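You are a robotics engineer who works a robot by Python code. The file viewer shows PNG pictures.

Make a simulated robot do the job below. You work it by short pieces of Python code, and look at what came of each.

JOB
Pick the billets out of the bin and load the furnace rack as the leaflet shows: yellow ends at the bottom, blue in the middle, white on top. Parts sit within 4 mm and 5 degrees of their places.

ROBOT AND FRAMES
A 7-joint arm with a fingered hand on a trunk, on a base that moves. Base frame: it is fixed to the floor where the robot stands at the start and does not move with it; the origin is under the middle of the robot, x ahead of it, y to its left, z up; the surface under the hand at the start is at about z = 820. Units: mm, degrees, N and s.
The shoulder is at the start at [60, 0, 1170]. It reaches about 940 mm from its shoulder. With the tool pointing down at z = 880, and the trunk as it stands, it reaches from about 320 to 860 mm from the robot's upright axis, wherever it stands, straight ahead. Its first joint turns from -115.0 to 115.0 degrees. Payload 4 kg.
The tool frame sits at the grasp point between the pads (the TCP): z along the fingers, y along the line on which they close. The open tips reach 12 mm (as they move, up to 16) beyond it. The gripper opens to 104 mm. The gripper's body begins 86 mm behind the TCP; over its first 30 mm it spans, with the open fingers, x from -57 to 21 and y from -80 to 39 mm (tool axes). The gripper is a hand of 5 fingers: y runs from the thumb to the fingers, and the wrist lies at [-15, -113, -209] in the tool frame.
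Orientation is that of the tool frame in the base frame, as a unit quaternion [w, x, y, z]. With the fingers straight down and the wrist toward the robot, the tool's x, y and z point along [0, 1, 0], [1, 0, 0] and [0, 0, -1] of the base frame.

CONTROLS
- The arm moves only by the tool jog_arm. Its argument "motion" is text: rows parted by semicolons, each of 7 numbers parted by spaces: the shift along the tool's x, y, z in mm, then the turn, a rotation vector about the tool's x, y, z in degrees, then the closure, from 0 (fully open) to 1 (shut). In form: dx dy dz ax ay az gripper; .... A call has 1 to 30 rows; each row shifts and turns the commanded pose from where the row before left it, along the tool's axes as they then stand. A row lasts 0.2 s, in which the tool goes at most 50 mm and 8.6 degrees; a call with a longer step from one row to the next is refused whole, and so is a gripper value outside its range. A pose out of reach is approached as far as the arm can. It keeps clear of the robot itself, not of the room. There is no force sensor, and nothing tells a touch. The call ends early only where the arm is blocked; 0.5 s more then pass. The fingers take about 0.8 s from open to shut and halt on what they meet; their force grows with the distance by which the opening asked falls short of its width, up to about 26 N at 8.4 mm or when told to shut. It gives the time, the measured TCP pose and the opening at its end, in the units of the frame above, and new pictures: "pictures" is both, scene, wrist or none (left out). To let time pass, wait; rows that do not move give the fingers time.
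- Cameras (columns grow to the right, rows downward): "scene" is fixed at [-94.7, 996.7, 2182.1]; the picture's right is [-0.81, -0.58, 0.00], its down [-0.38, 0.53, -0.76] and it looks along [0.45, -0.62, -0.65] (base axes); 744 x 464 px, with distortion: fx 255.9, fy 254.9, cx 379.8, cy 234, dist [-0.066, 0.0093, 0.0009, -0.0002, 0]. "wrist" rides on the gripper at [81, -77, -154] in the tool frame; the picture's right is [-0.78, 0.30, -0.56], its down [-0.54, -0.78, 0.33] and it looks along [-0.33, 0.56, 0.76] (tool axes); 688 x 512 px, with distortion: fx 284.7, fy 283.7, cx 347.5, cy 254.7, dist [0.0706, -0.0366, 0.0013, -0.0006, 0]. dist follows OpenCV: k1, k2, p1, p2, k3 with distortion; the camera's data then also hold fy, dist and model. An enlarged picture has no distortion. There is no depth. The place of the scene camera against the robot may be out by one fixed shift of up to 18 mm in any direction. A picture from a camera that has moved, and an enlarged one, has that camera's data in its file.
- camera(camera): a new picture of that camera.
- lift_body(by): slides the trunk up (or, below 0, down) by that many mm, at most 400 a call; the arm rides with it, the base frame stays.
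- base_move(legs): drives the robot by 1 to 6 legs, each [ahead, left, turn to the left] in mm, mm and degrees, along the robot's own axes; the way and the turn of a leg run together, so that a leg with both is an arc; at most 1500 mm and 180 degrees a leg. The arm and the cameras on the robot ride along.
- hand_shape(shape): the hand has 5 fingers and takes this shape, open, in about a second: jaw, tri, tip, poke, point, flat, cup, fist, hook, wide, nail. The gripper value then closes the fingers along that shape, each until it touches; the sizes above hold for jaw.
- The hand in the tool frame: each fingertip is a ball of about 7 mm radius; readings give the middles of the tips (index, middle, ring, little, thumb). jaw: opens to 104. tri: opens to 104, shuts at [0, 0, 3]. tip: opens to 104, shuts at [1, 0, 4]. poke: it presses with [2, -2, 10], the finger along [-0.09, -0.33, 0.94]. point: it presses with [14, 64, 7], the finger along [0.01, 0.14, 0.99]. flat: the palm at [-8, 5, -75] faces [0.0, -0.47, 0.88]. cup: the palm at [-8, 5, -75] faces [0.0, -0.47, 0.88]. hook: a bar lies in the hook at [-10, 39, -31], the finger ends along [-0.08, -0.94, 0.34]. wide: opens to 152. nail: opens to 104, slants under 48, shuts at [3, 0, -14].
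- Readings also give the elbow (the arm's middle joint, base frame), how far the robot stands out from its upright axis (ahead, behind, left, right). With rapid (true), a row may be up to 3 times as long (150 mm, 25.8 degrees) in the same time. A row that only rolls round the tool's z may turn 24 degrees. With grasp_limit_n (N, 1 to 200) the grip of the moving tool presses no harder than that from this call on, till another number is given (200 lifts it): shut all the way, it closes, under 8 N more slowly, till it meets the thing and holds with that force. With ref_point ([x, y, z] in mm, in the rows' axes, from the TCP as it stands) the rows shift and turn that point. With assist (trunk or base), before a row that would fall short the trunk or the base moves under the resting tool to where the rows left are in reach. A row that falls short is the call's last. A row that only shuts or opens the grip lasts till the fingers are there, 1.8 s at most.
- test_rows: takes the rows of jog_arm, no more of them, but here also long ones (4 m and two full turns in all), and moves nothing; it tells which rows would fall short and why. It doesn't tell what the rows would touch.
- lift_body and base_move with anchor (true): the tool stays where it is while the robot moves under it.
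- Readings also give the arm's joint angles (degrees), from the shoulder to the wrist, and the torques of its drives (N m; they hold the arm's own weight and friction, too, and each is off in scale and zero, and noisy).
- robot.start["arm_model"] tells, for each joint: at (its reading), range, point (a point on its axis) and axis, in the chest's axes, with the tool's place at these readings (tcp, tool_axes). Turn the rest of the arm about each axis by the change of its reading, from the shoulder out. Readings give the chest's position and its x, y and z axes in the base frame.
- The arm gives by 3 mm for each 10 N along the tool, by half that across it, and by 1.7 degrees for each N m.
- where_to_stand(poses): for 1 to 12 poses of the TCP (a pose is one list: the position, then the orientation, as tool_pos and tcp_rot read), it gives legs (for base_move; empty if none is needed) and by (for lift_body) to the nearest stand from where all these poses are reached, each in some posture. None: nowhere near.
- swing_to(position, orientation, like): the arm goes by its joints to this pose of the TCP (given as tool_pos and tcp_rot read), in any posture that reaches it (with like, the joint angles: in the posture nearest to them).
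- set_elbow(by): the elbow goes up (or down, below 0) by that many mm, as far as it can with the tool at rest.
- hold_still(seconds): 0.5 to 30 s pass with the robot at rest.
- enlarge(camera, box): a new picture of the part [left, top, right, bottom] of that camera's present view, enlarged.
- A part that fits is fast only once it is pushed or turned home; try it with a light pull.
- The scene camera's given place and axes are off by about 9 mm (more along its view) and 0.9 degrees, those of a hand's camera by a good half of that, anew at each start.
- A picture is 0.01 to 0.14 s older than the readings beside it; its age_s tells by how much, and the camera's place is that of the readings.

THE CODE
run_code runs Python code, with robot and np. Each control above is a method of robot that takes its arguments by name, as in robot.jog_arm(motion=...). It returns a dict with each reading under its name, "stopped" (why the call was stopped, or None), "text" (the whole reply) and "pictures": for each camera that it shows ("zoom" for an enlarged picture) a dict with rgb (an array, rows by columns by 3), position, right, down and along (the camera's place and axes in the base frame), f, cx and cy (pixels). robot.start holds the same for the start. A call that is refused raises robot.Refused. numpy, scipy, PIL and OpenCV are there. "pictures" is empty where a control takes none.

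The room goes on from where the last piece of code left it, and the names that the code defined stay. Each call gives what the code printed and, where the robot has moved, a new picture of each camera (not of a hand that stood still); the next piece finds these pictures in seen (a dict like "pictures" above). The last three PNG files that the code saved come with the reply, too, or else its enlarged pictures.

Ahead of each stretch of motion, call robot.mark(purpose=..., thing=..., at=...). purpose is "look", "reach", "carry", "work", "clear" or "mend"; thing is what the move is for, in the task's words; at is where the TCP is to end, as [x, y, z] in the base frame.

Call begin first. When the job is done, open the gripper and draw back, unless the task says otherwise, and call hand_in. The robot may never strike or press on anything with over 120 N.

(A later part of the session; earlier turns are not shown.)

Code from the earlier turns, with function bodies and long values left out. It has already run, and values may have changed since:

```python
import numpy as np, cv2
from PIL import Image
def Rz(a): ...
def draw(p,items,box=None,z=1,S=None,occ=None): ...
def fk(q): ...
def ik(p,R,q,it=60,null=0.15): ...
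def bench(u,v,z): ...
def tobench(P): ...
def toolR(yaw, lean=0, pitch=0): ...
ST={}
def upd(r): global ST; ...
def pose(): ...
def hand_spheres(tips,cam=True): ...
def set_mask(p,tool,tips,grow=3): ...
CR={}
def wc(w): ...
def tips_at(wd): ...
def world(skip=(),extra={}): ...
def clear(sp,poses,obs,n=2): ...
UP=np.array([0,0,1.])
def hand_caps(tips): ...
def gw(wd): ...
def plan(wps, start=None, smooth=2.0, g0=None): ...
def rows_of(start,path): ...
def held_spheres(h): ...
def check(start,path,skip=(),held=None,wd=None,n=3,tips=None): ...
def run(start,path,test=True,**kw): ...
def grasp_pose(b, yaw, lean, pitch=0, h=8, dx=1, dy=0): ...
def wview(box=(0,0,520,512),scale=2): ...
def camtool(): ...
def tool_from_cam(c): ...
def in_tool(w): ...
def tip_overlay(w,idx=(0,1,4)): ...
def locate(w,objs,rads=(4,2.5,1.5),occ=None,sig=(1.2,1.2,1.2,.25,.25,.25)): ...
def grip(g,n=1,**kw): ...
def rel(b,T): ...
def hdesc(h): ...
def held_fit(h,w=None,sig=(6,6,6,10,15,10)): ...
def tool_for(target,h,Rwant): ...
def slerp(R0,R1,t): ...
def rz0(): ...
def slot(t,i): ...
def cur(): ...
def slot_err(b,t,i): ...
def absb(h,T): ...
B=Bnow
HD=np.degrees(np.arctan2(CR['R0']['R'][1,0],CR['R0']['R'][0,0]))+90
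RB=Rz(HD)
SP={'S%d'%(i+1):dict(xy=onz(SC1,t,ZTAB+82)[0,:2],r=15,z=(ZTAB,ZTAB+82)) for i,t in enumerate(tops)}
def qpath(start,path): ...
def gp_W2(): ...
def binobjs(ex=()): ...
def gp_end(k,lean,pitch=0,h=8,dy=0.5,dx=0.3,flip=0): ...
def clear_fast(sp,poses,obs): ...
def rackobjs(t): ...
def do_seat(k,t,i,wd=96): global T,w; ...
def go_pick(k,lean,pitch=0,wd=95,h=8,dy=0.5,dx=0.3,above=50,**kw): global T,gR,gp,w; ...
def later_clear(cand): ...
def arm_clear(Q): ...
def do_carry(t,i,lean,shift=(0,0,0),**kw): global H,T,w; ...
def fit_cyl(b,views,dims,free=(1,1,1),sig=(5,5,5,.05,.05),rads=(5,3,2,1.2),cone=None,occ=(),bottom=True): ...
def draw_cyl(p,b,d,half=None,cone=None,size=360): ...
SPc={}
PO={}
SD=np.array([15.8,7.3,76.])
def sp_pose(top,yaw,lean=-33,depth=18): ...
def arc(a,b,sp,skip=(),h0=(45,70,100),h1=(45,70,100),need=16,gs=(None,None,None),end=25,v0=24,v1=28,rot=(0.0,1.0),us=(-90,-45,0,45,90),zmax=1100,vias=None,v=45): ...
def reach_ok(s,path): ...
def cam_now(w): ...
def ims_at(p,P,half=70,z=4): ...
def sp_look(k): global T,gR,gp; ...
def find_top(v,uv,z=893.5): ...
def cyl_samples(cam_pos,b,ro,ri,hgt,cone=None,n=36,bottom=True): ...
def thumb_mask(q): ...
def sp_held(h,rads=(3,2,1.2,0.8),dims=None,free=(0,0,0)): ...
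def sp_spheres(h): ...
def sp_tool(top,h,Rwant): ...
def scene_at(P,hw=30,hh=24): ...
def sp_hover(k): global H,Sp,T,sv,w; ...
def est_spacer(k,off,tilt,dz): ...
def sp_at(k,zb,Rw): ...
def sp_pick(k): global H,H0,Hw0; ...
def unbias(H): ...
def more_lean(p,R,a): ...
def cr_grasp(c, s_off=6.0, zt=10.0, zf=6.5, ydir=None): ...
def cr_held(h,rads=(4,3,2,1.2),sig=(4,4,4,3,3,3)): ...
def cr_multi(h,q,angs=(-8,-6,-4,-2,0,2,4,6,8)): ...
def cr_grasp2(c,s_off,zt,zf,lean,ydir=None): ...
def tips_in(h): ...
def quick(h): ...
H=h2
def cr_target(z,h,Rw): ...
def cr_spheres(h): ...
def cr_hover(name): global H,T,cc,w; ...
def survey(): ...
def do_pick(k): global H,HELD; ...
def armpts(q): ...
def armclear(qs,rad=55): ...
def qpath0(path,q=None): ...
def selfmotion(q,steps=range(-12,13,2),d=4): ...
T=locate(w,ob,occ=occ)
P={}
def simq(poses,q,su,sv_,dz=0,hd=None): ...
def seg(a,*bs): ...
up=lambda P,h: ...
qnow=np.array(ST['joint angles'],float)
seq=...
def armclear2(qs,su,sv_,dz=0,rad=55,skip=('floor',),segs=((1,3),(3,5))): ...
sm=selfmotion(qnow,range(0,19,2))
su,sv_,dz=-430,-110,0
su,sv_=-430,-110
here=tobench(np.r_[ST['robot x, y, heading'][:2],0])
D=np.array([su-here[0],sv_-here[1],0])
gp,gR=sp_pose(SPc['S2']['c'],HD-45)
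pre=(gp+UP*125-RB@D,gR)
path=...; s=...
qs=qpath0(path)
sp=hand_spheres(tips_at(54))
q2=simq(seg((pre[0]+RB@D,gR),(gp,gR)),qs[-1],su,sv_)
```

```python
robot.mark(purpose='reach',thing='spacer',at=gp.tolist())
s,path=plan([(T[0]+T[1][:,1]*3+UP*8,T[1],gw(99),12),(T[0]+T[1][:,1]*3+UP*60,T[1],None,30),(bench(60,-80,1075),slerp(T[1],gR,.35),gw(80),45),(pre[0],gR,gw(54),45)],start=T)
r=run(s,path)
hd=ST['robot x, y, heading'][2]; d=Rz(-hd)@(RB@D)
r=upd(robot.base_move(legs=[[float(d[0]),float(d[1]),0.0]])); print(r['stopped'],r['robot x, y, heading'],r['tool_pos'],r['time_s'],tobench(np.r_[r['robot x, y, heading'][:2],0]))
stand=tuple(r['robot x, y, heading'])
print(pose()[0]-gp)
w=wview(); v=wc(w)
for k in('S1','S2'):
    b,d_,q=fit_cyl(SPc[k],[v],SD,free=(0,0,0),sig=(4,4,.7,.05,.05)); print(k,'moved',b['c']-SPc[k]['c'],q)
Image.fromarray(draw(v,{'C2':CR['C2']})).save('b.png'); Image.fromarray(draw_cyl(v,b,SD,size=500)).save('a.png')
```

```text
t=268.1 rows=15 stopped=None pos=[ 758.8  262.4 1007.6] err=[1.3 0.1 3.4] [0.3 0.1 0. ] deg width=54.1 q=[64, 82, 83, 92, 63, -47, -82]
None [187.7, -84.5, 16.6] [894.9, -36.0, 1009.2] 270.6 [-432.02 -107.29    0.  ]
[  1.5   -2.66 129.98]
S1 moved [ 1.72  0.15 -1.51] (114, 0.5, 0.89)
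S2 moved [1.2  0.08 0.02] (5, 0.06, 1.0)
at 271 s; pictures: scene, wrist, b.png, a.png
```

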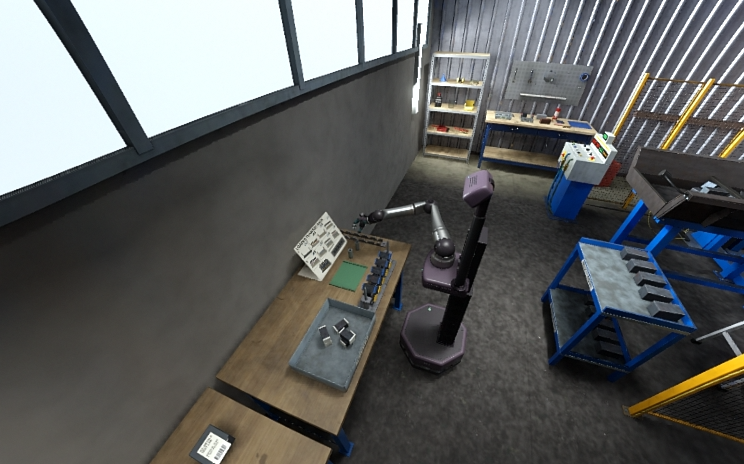

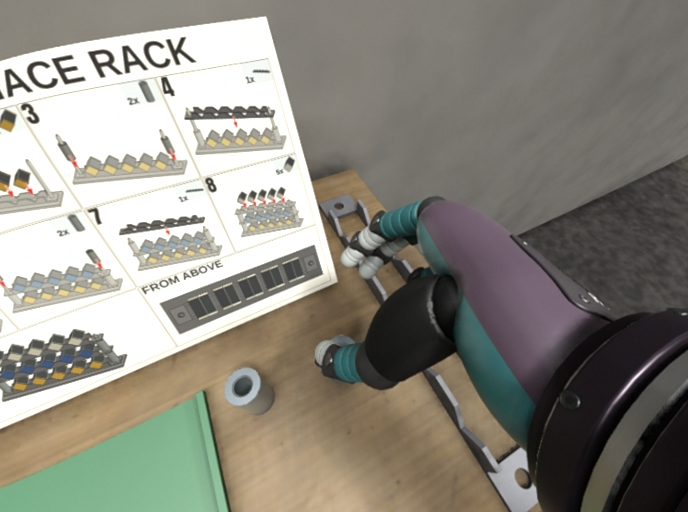

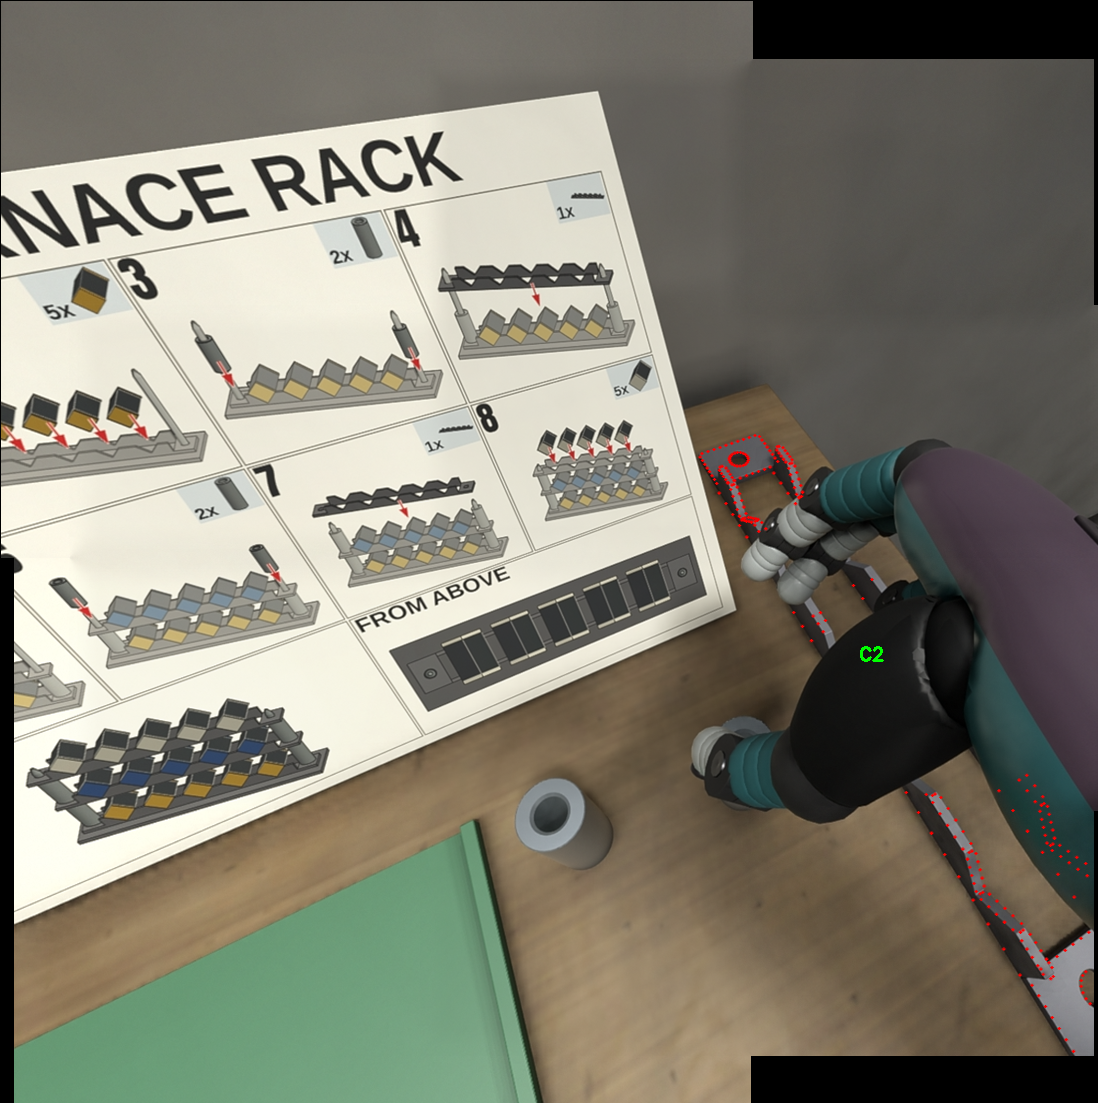

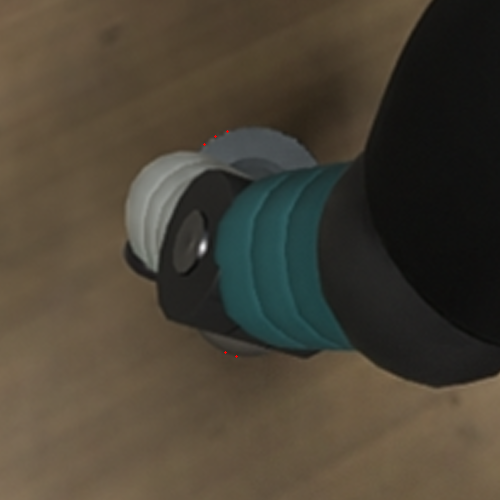

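```python
s,path=plan([(gp+UP*42,gR,None,32)],start=cur()); r=run(s,path)
b,q=sp_look('S2')
sv=scene_at(SPc['S2']['c']); set_mask(sv,T,ST['fingertips'],grow=1)
b2,d_,q2=fit_cyl(SPc['S2'],[sv],SD,free=(0,0,0),sig=(4,4,.7,.05,.05)); print('scene',b2['c']-SPc['S2']['c'],q2)
print(armclear([ST['joint angles']]))
```

```text
t=272.2 rows=5 stopped=None pos=[893.1 -32.7 920.3] err=[-0.3  0.6 -0.9] [-0.  -0.1  0.3] deg width=54.1 q=[63, 90, 77, 91, 50, -43, -75]
S2 moved [ 2.44 -1.18 -0.47] (78, 0.35, 0.9)
scene [ 0.06 -0.57  0.12] (89, 0.45, 0.83)
[(59, 'postR', [-217, -426, 1167], [87, -270, 1089])]
at 272 s; pictures: scene, wrist, a.png
```

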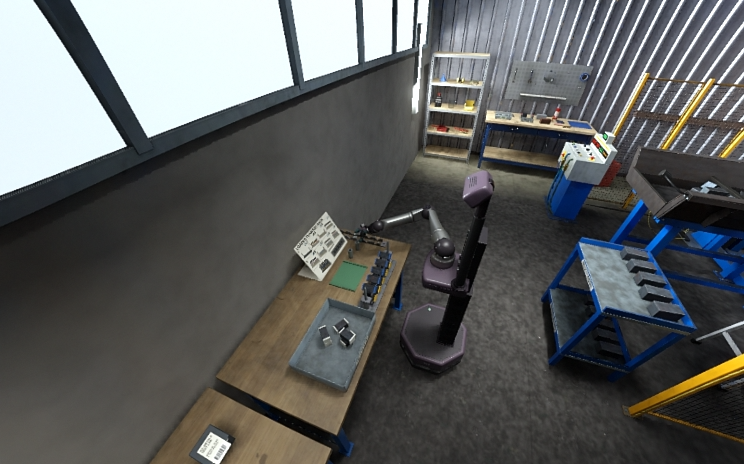

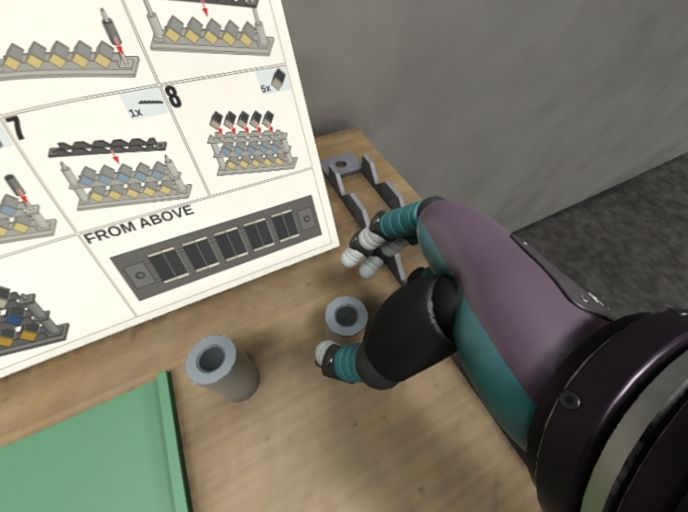

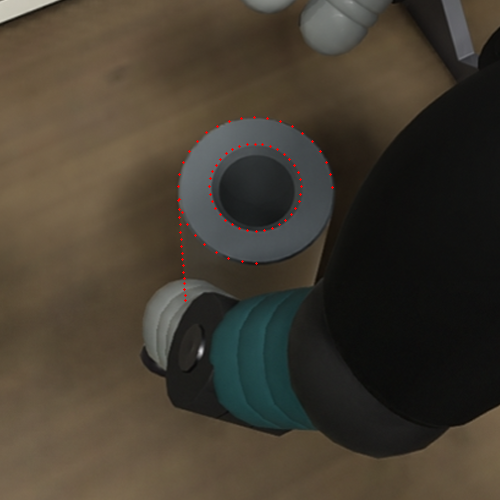

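```python
SPc['S2']=b; gp,gR=sp_pose(b['c'],HD-45)
ok=sp_pick('S2'); print(ok, H['c'],H['R'][:,2],Hw0['c'],Hw0['R'][:,2])
```

```text
t=273.7 rows=5 stopped=None pos=[894.9 -33.4 877.3] err=[-0.9  1.1 -1.5] [-0.1  0.1 -0.3] deg width=54.1 q=[62, 95, 75, 88, 44, -41, -73]
held top [ 10.39  -0.89 -13.35] axis [0.554, 0.029, -0.832] [15.8  7.3 76. ] (91, 0.27, 0.98)
expected [  9.8  -0.8 -11.8] [0.545, -0.0, -0.839]
grip t=276.2 21.5 [[9.8, 15.5, 3.8], [-8.7, 16.2, 3.7], [-24.8, -6.4, -64.2], [-36.3, -6.7, -70.1], [0.8, -22.1, 3.0]] [895.1, -33.4, 877.1] None
held top [  9.68  -0.59 -14.32] axis [0.547, 0.031, -0.837] [15.8  7.3 76. ] (88, 0.24, 0.97)
True [  9.68  -0.59 -14.32] [ 0.55  0.03 -0.84] [ 10.39  -0.89 -13.35] [ 0.55  0.03 -0.83]
at 276 s; pictures: scene, wrist, b.png
```

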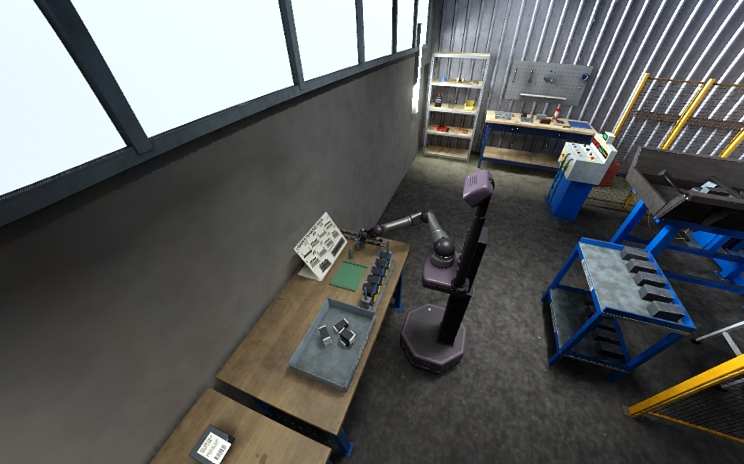

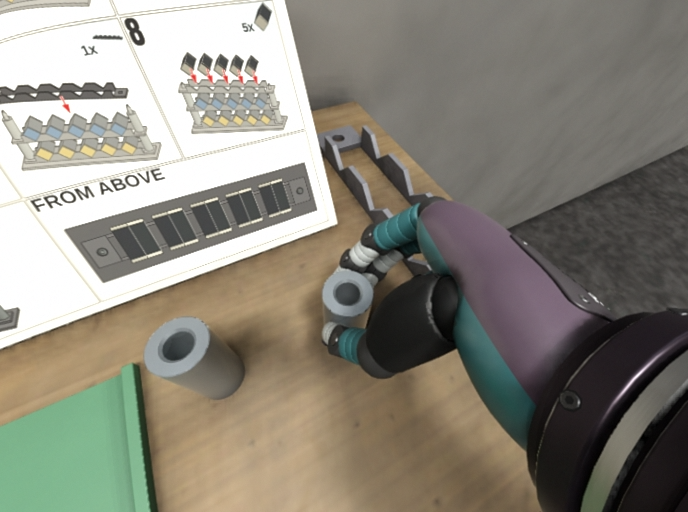

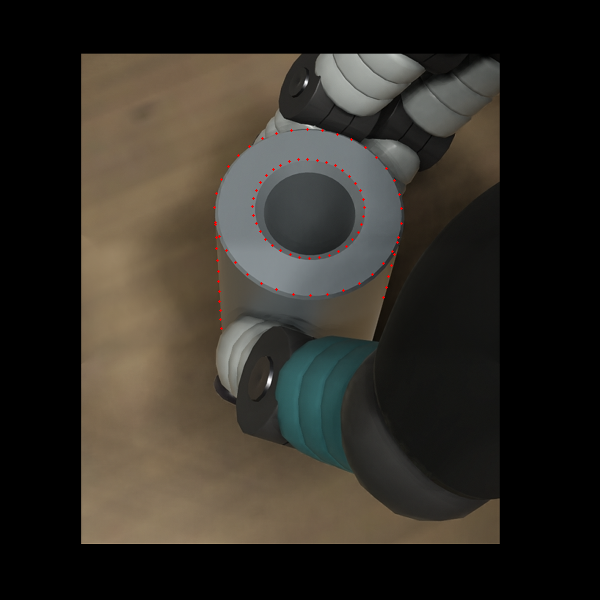

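```python
Hu=unbias(H); Rw=toolR(HD-45,-31)
pp,pR=sp_tool(PO['postR']['c']+UP*88,Hu,Rw); Hs=Hu
ps,_=sp_at('postR',920.5,pR)
print('seat clear',clear(hand_spheres(tips_at(55)),[(ps+UP*z,pR) for z in (0,10,20,30,45)],world(),4))
s,path=plan([(cur()[0]+UP*50,cur()[1],None,22),(pp+RB@np.array([150,-35,-45.]),pR,None,38),(pp+RB@np.array([45,-8,18.]),pR,None,38),(pp+UP*10,pR,None,26),(pp,pR,None,14)],start=cur())
print(len(path),check(s,path,wd=30,held=sp_spheres(H),n=4),reach_ok(s,path))
qs=qpath0(path+[(ps+UP*60,pR,0),(ps,pR,0)]); print(qs[[-3,-1]].round(0),min(armclear(qs)),np.abs(np.diff(qs[:-2],axis=0)).max())
```

```text
seat clear [(14.6, 'postR', np.int64(0), [-0.0, -26.0, -48.0]), (18.2, 'B4', np.int64(0), [-0.0, -35.0, 2.0]), (28.0, 'C1t-15', np.int64(0), [-0.0, -35.0, 2.0]), (44.7, 'C1e1', np.int64(0), [-10.0, 36.0, 4.0])]
15 [(1.1, 'table', 0, [-24.0, -2.0, 38.0]), (9.0, 'postR', 14, [-24.0, -2.0, 38.0]), (37.9, 'C2t12', 0, [-44.0, 28.0, -38.0]), (46.8, 'C2u12', 0, [-44.0, 28.0, -38.0])] True
[[102.  69. 109. 138.  76. -58. -71.   0.]
 [ 96.  80.  81. 142.  42. -56. -58.   0.]] (44, 'postR', [-211, -422, 1142], [91, -271, 1052]) 5.455844387391139
at 276 s; pictures: scene, wrist
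```

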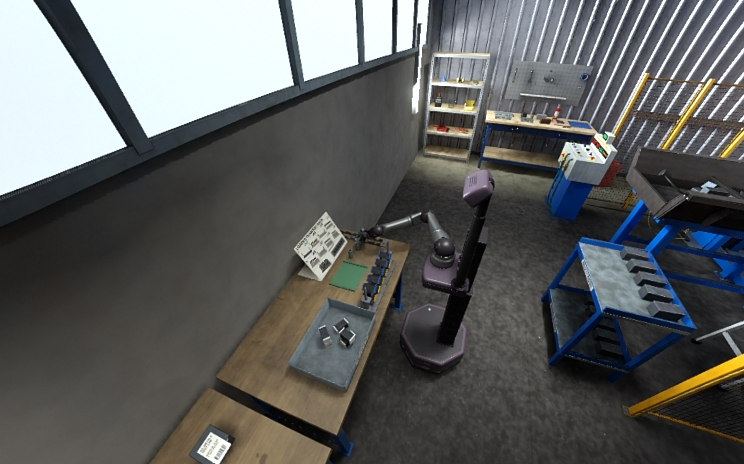

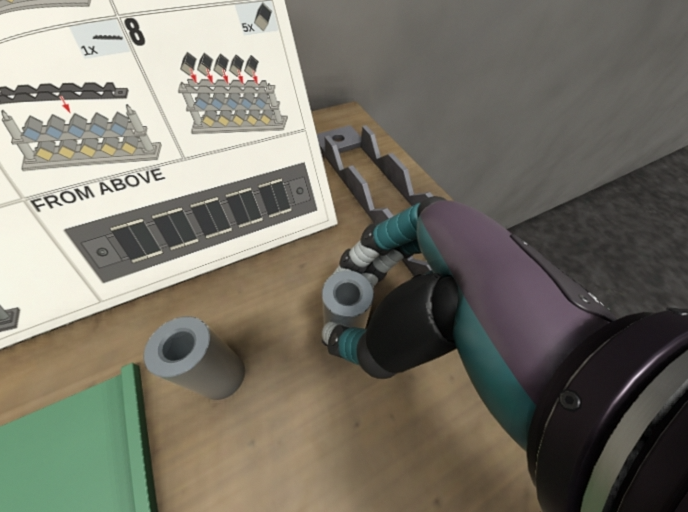

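```python
robot.mark(purpose='carry',thing='spacer',at=ps.tolist())
r=run(s,path); print(r['fingertips'])
sp_hover('postR')
```

```text
t=280.2 rows=15 stopped=None pos=[ 627.7  -53.3 1100.5] err=[-2.   1.4  0.8] [ 0.2  0.1 -0.1] deg width=20.3 q=[102, 70, 109, 138, 76, -58, -71]
[[9.8, 15.5, 3.8], [-8.0, 17.1, 4.4], [-24.6, -3.6, -65.5], [-36.4, -4.5, -70.3], [0.8, -22.1, 3.0]]
held top [  6.21   0.08 -14.01] axis [0.438, 0.025, -0.899] [15.8  7.3 76. ] (92, 0.2, 1.0)
locate n=1056 med=0.50 in=0.80 dv=[-0.62 -0.98  0.13 -0.03  0.09 -0.17] tool-reading=[-0.15  0.98 -1.67] [-0.25  0.01  0.03]
wrist bottom-post [1.9 7.7 9.5] tilt [-3.5 -5.5]
both bottom-post [ 2.5  7.  10.1] tilt [-4.2 -4.8]
scene bottom-post [2.7 5.  9.8] tilt [-3.6 -3.7]
post [-0.1  0.  -0. ] (148, 0.41, 0.89) (52, 0.27, 0.9) (40, 0.1, 0.95)
at 280 s; pictures: scene, wrist, a.png, b.png
```

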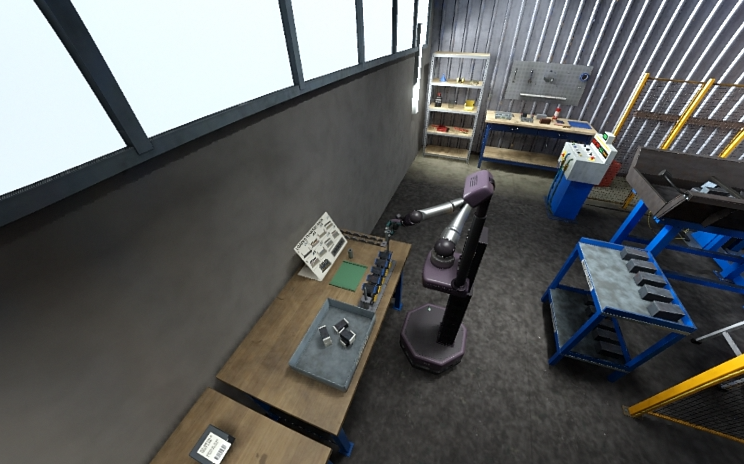

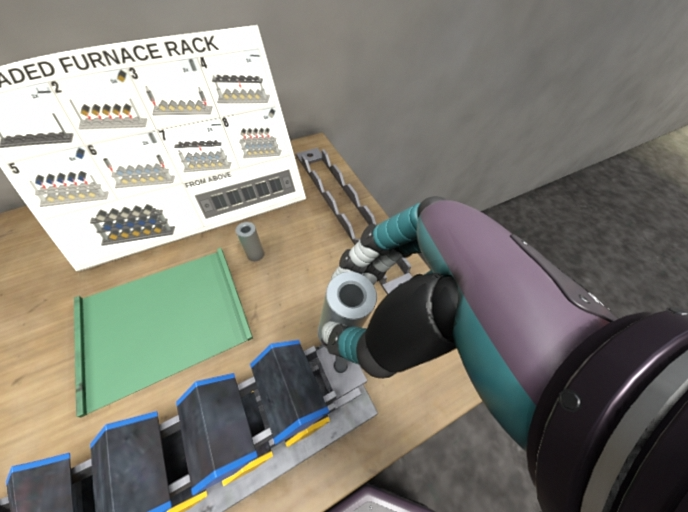

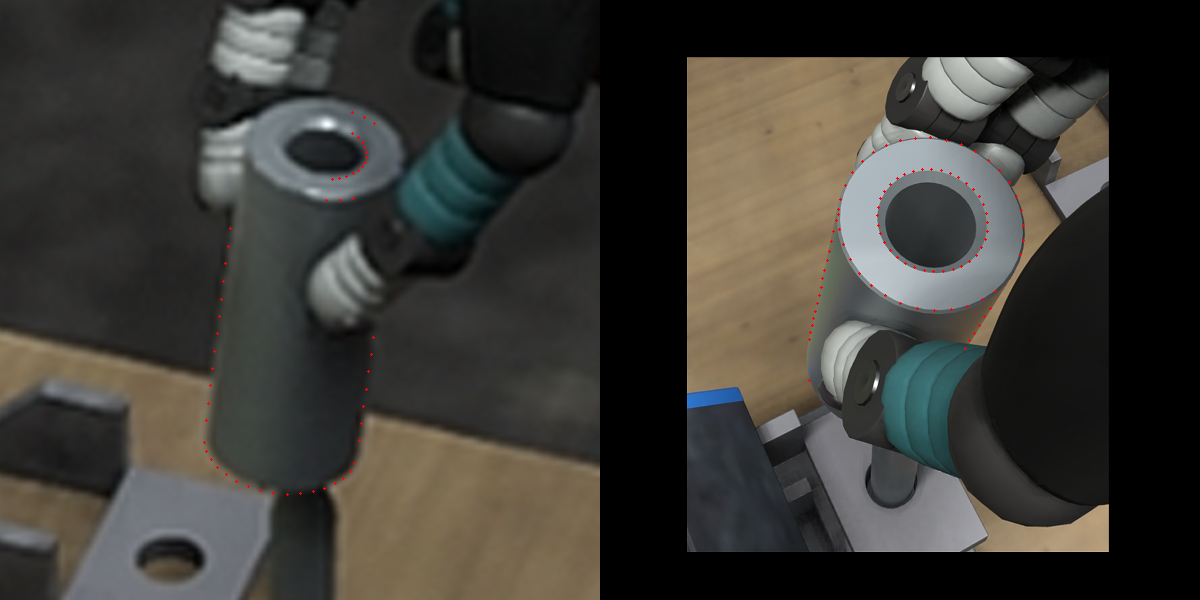

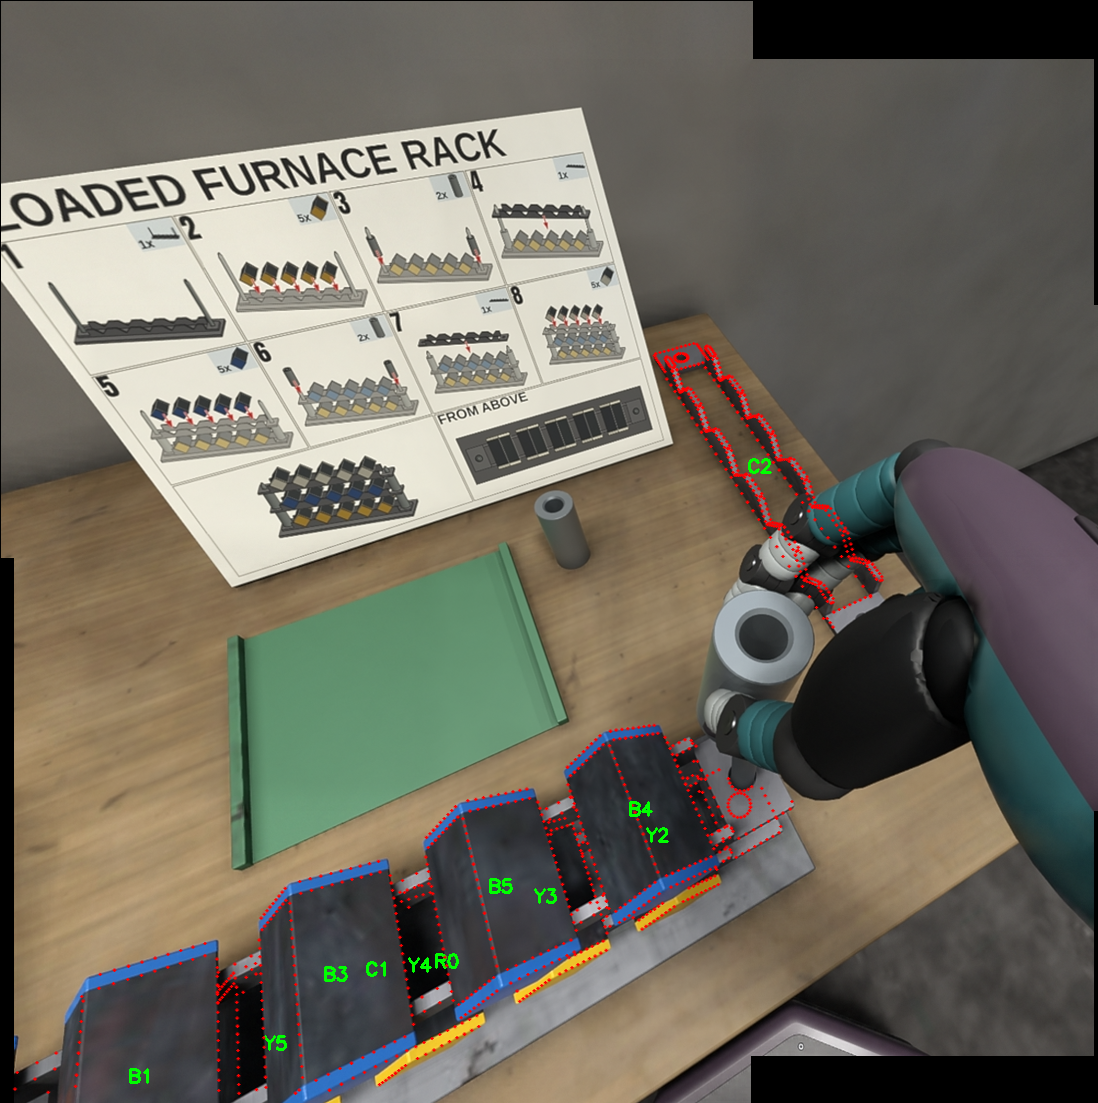

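```python
Hs=rel(est_spacer('postR',(3.0,6.0),(-4.4,-4.3),10.0),T)
p1,R1=sp_at('postR',1029+4,T[1]); ps,_=sp_at('postR',920.5,R1)
print('seat clear',clear(hand_spheres(tips_at(55)),[(ps+UP*z,R1) for z in (0,10,20,30,45)],world(),4))
s,path=plan([(p1,R1,None,6,3.5)],start=T,smooth=1.5); r=run(s,path)
sp_hover('postR')
```

```text
seat clear [(11.3, 'postR', np.int64(0), [-0.0, -26.0, -48.0]), (18.3, 'B4', np.int64(0), [-0.0, -35.0, 2.0]), (29.3, 'C1t-15', np.int64(0), [-0.0, -35.0, 2.0]), (46.6, 'C1e1', np.int64(0), [-10.0, 36.0, 4.0])]
t=281.5 rows=4 stopped=None pos=[ 630.9  -55.2 1092.6] err=[ 1.4 -1.9 -0.5] [-0.1 -0.1  0.1] deg width=20.3 q=[98, 65, 108, 137, 79, -61, -72]
held top [  6.07   0.07 -14.15] axis [0.425, 0.026, -0.905] [15.8  7.3 76. ] (90, 0.21, 1.0)
locate n=1036 med=0.48 in=0.79 dv=[-0.6   1.1  -0.69  0.01  0.18 -0.13] tool-reading=[ 0.07  2.16 -0.84] [-0.18  0.06  0.01]
wrist bottom-post [0.8 1.9 2.2] tilt [ 0.3 -1.5]
both bottom-post [1.2 1.  2.6] tilt [-0.  -0.7]
scene bottom-post [ 1.6 -1.1  2.6] tilt [0.2 0.4]
post [-0.1  0.  -0. ] (138, 0.4, 0.93) (46, 0.24, 0.93) (36, 0.15, 0.94)
at 281 s; pictures: scene, wrist, a.png, b.png
```

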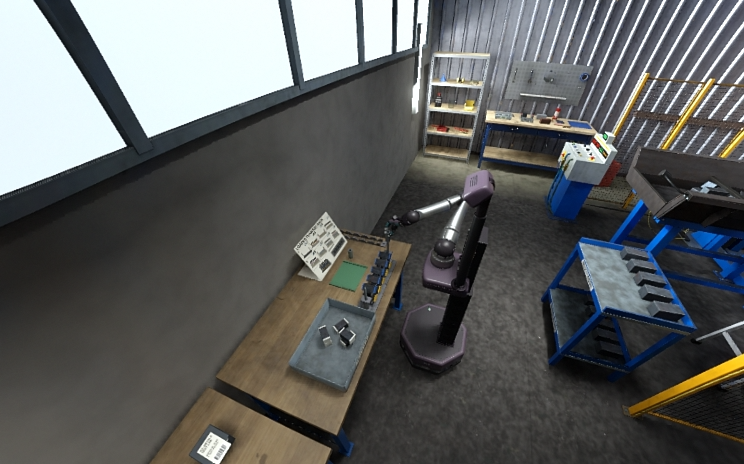

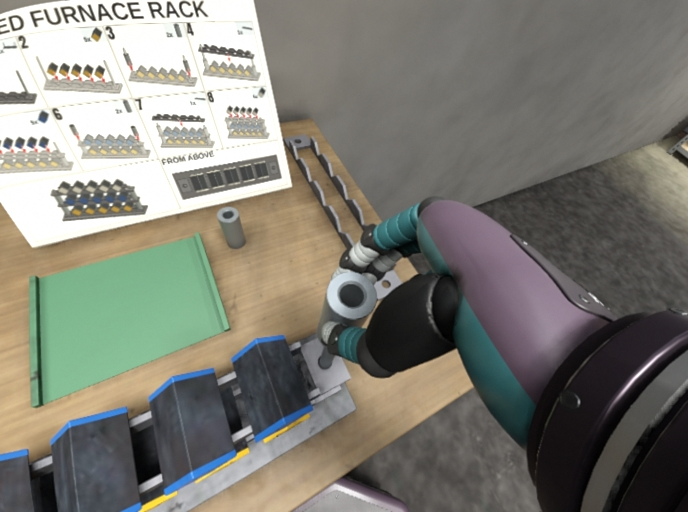

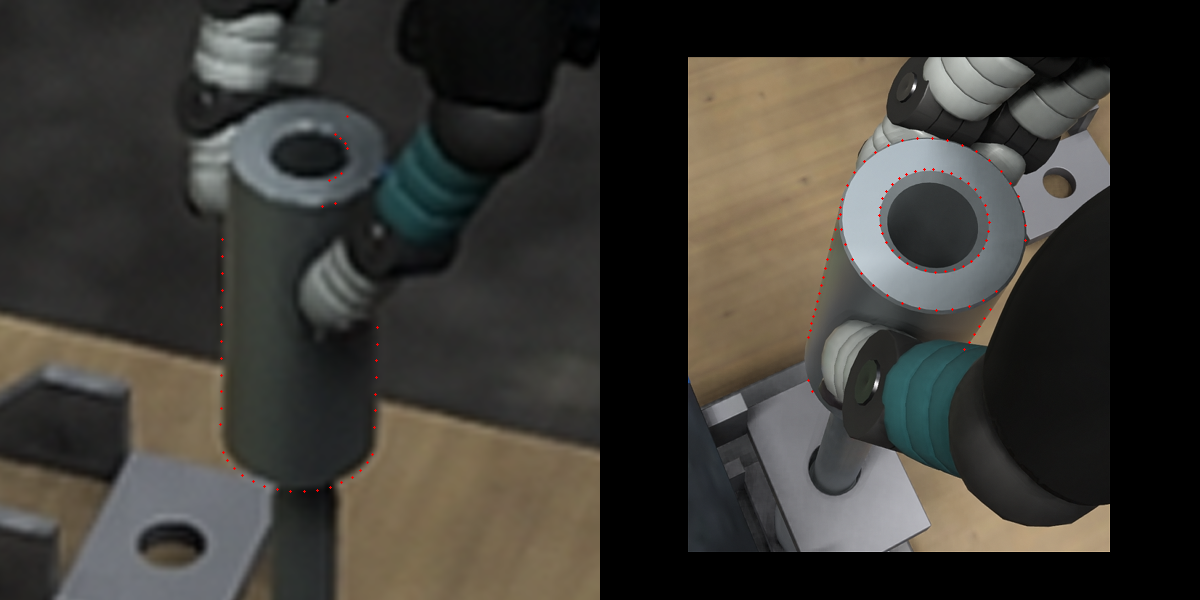

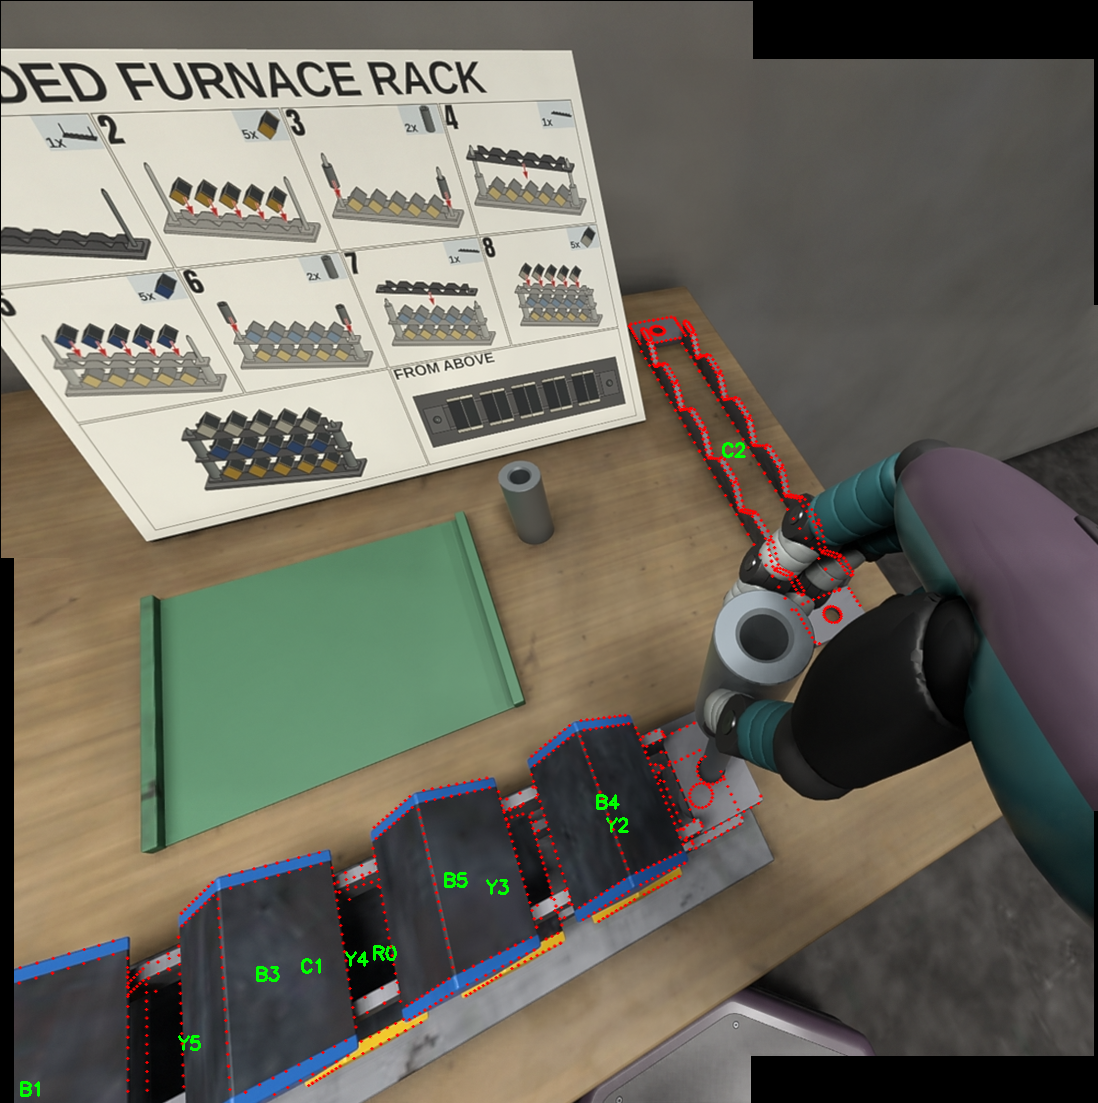

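```python
Hs=rel(est_spacer('postR',(1.5,0.3),(-0.3,-0.2),2.5),T)
f=lambda z:sp_at('postR',z,T[1])
s,path=plan([(*f(1020),None,5),(*f(995),None,9),(*f(935),None,16),(*f(919),None,8)],start=T,smooth=1.5); print(reach_ok(s,path)); r=run(s,path)
H2,q=sp_held(H); w=wview(); T=locate(w,{**CR,**B}); b=absb(H2,T); print('top',(b['c']-PO['postR']['c'])@RB,b['c'][2])
Image.fromarray(draw_cyl(q,H2,SD,size=600)).save('a.png')
```

```text
True
t=284.3 rows=13 stopped=None pos=[632.  -54.7 981. ] err=[ 2.1 -1.2  1.7] [ 0.4 -0.4 -0. ] deg width=20.3 q=[91, 76, 84, 141, 48, -60, -60]
held top [  6.12   0.8  -14.39] axis [0.438, 0.038, -0.898] [15.8  7.3 76. ] (79, 0.27, 0.95)
locate n=904 med=0.42 in=0.85 dv=[-0.94  0.08  0.33  0.04  0.15 -0.09] tool-reading=[-1.29  1.85 -0.96] [-0.08  0.14  0.04]
top [  1.55  -0.45 -33.33] 995.6613085728998
at 284 s; pictures: scene, wrist, a.png
```

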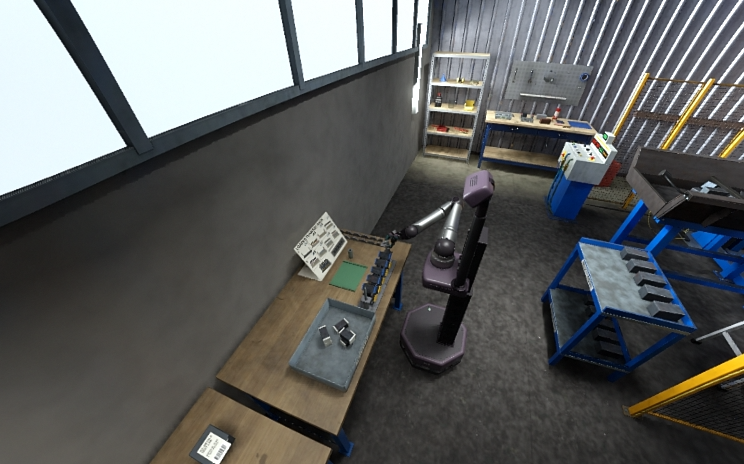

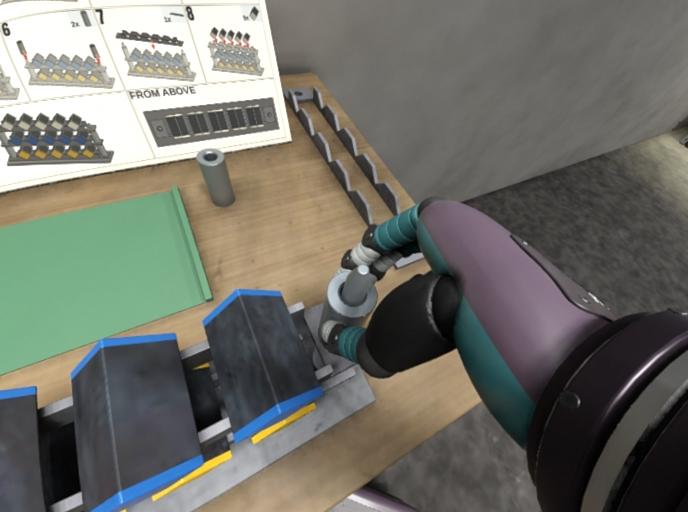

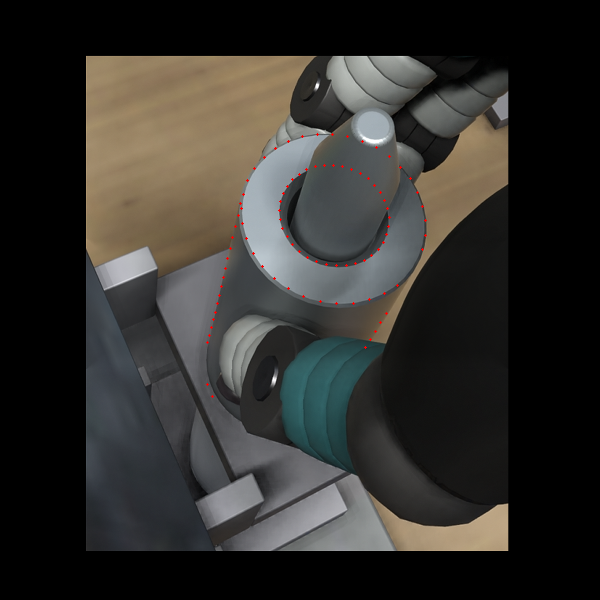

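```python
robot.mark(purpose='clear',thing='spacer',at=(T[0]+UP*75).tolist())
r=grip(gw(55),2)
w=wview(); T=locate(w,{**CR,**B}); H2,q=sp_held(H2); b=absb(H2,T); print('top',(b['c']-PO['postR']['c'])@RB,b['c'][2])
SPc['S2']=dict(c=np.r_[PO['postR']['c'][:2],996.3],R=np.eye(3)); print(SP)
SP['S2']=dict(SP['S4']); SP['S2']['c']=SP['S4']['c']+UP*84.6
sp=hand_spheres(tips_at(55))
for y in (-30,-15,0,15,25,40):
    g=sp_pose(SPc['S1']['c'],HD+y); pl=sp_pose(np.r_[PO['postL']['c'][:2],996.5],HD+y,-27)
    print(y,'pick',[(a,b) for a,b,_,_ in clear(sp,[(g[0]+UP*z,g[1]) for z in (0,20,50,90)],world(skip=('S1','table')),2)],'place',[(a,b) for a,b,_,_ in clear(sp,[(pl[0]+UP*z,pl[1]) for z in (0,20,50)],world(),3)])
v=wc(w); b1,d_,q1=fit_cyl(SPc['S1'],[v],SD,free=(0,0,0),sig=(4,4,.7,.05,.05)); print('S1',b1['c']-SPc['S1']['c'],q1)
```

```text
grip t=286.0 56.3 [[8.8, 35.6, 4.1], [-9.3, 35.0, 4.8], [-25.7, -6.8, -54.4], [-36.3, -8.6, -63.2], [0.1, -36.2, 3.6]] [630.3, -55.3, 979.2] None
locate n=872 med=0.40 in=0.87 dv=[-0.26 -0.36 -0.1   0.02  0.24 -0.1 ] tool-reading=[0.43 2.05 0.02] [-0.16  0.04 -0.05]
held top [  6.71  -0.57 -14.69] axis [0.438, 0.025, -0.899] [15.8  7.3 76. ] (77, 0.28, 0.97)
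top [  0.79   0.42 -33.62] 995.3658969412652
{'S1': {'xy': array([879.65,  62.37]), 'r': 16, 'z': (np.float64(818.7986202149618), 895)}, 'S4': {'xy': array([629.36, -53.95]), 'r': 16, 'z': (np.float64(835.7597834380074), np.float64(911.7597834380074))}, 'S3': {'xy': array([512.07, 338.22]), 'r': 16, 'z': (np.float64(835.7597834380074), np.float64(911.7597834380074))}}
Traceback (most recent call last):
  File "code122", line 5, in <module>
    SP['S2']=dict(SP['S4']); SP['S2']['c']=SP['S4']['c']+UP*84.6
                                           ~~~~~~~~^^^^^
KeyError: 'c'
at 286 s; pictures: scene, wrist, 982_zoom.png, 983_zoom.png, 984_zoom.png
```

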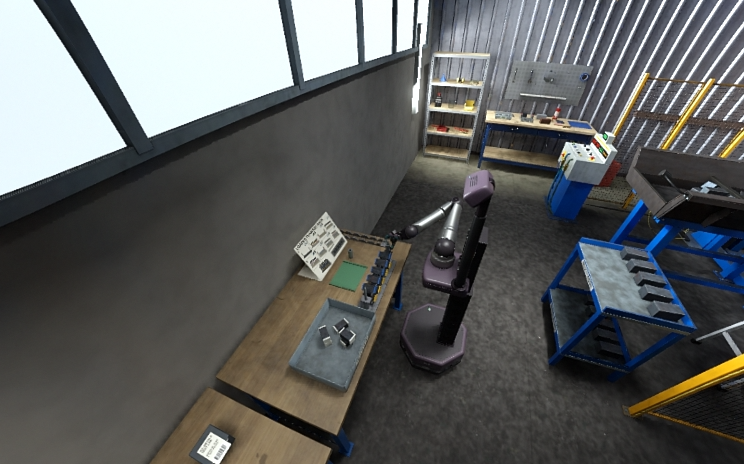

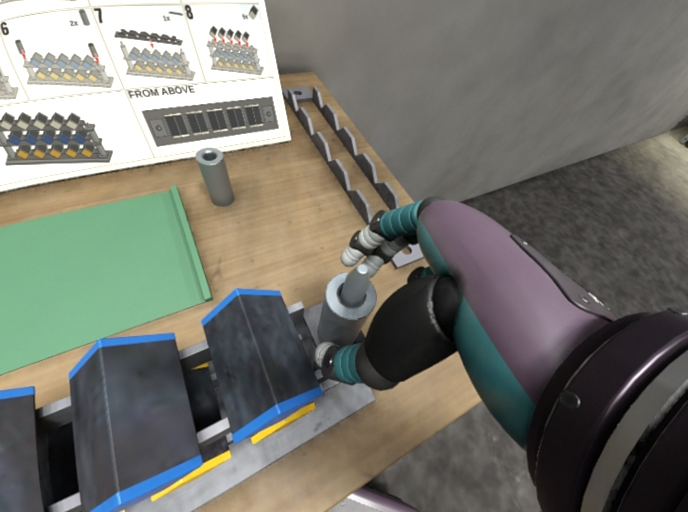

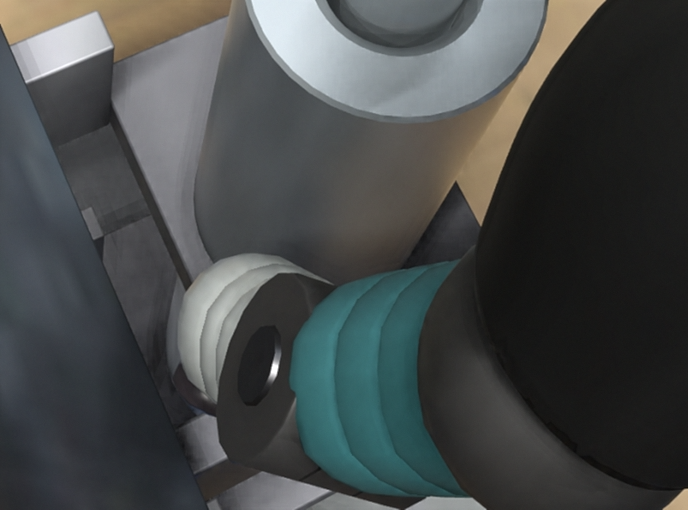

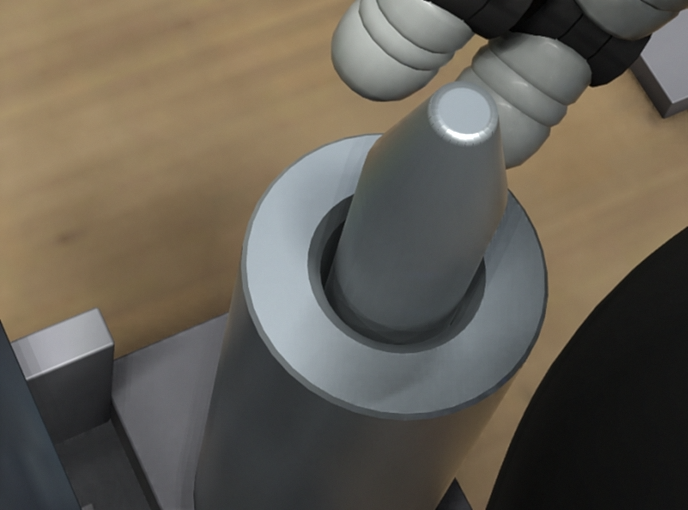

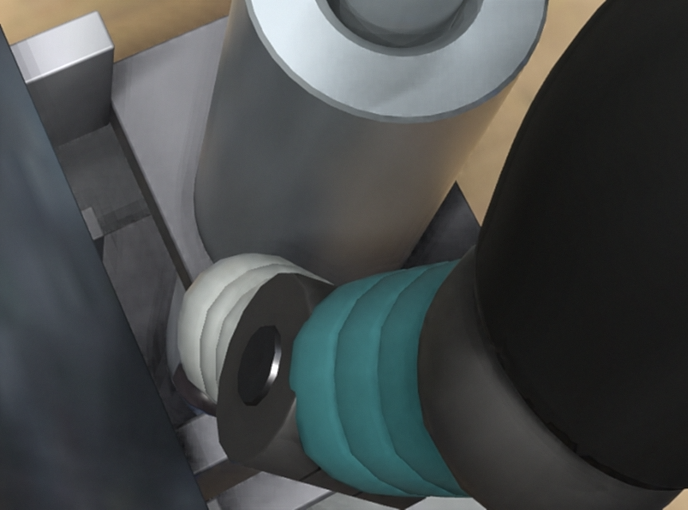

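```python
SP['S2']=dict(xy=SP['S4']['xy'],r=16,z=(920.3,996.3))
sp=hand_spheres(tips_at(55))
for y in (-30,-15,0,15,25,40):
    g=sp_pose(SPc['S1']['c'],HD+y); pl=sp_pose(np.r_[PO['postL']['c'][:2],996.5],HD+y,-27)
    print(y,'pick',[(a,b) for a,b,_,_ in clear(sp,[(g[0]+UP*z,g[1]) for z in (0,20,50,90)],world(skip=('S1','table')),2)],'place',[(a,b) for a,b,_,_ in clear(sp,[(pl[0]+UP*z,pl[1]) for z in (0,20,50)],world(),3)])
v=wc(w); b1,d_,q1=fit_cyl(SPc['S1'],[v],SD,free=(0,0,0),sig=(4,4,.7,.05,.05)); print('S1',b1['c']-SPc['S1']['c'],q1)
for y in (-30,-15,0):
    gp,gR=sp_pose(SPc['S1']['c'],HD+y)
    s,path=plan([(T[0]+UP*80,T[1],None,28),(bench(110,-190,1075),slerp(T[1],gR,.45),gw(54),45),(gp+UP*95,gR,None,45),(gp+UP*42,gR,None,30)],start=T)
    qs=qpath0(path+[(gp,gR,0)]); print(y,len(path),check(s,path,wd=55,n=3),reach_ok(s,path),qs[-1].round(0),min(armclear(qs)))
```

```text
-30 pick [(53.6, 'tray'), (59.2, 'postR')] place [(7.6, 'B2'), (12.3, 'postL'), (24.2, 'C1t10')]
-15 pick [(59.0, 'tray'), (71.7, 'leaflet')] place [(7.3, 'B2'), (12.3, 'postL'), (24.7, 'C1t10')]
0 pick [(62.8, 'tray'), (66.8, 'leaflet')] place [(7.1, 'B2'), (12.3, 'postL'), (27.0, 'C1t10')]
15 pick [(57.1, 'tray'), (62.8, 'leaflet')] place [(10.6, 'B2'), (12.3, 'postL'), (31.2, 'C1t-10')]
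25 pick [(54.0, 'tray'), (61.0, 'leaflet')] place [(12.3, 'postL'), (13.0, 'B2'), (30.2, 'C1t-10')]
40 pick [(47.7, 'tray'), (51.7, 'leaflet')] place [(12.3, 'postL'), (18.4, 'B2'), (30.0, 'C1t-10')]
S1 [-0.36 -0.47 -0.26] (116, 0.31, 0.91)
-30 14 [(9.4, 'S2', 0, [-0.0, -34.0, -24.0]), (10.1, 'postR', 0, [-0.0, -26.0, -48.0]), (20.0, 'B4', 0, [-0.0, -35.0, 2.0])] True [ 55.  94.  74.  86.  51. -34. -84.   0.] (21, 'postR', [-174, -398, 1143], [111, -220, 1046])
-15 14 [(9.4, 'S2', 0, [-0.0, -34.0, -24.0]), (10.1, 'postR', 0, [-0.0, -26.0, -48.0]), (20.0, 'B4', 0, [-0.0, -35.0, 2.0])] True [  56.   96.   77.   79.   80.  -29. -126.    0.] (50, 'postR', [-179, -400, 1128], [131, -260, 1046])
0 14 [(9.4, 'S2', 0, [-0.0, -34.0, -24.0]), (10.1, 'postR', 0, [-0.0, -26.0, -48.0]), (20.0, 'B4', 0, [-0.0, -35.0, 2.0])] True [  54.  103.   88.   69.  102.  -40. -165.    0.] (72, 'postR', [-174, -388, 1087], [160, -293, 1046])
at 286 s; pictures: scene, wrist
```

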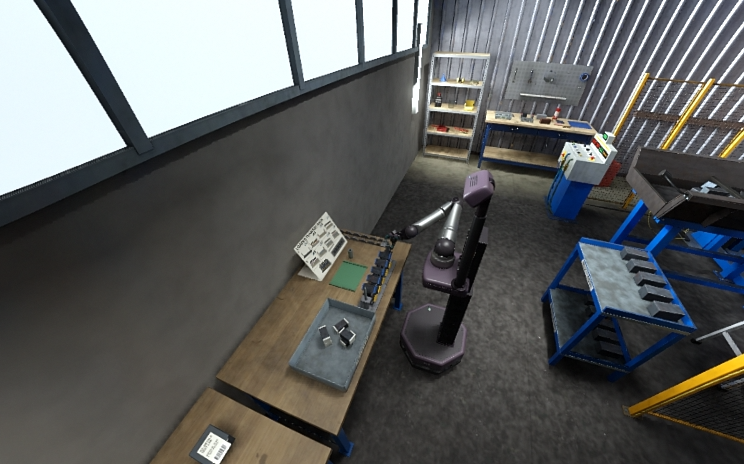

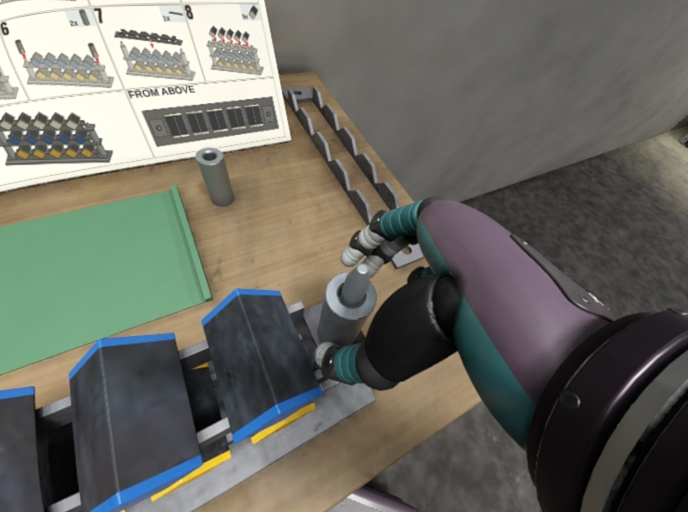

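```python
gp,gR=sp_pose(SPc['S1']['c'],HD-16)
s,path=plan([(T[0]+UP*80,T[1],None,28),(bench(110,-190,1075),slerp(T[1],gR,.45),gw(54),45),(gp+UP*95,gR,None,45),(gp+UP*42,gR,None,30)],start=T)
robot.mark(purpose='reach',thing='spacer',at=gp.tolist())
r=run(s,path); b,q=sp_look('S1'); print(armclear([ST['joint angles']]))
```

```text
t=289.9 rows=14 stopped=None pos=[878.8  59.1 921.9] err=[-1.7 -1.5  0.8] [ 0.  -0.1  0.1] deg width=55.6 q=[57, 92, 80, 82, 82, -32, -123]
S1 moved [ 2.04  1.14 -0.57] (80, 0.43, 0.89)
[(68, 'postR', [-185, -407, 1152], [126, -260, 1090])]
at 290 s; pictures: scene, wrist, a.png
```

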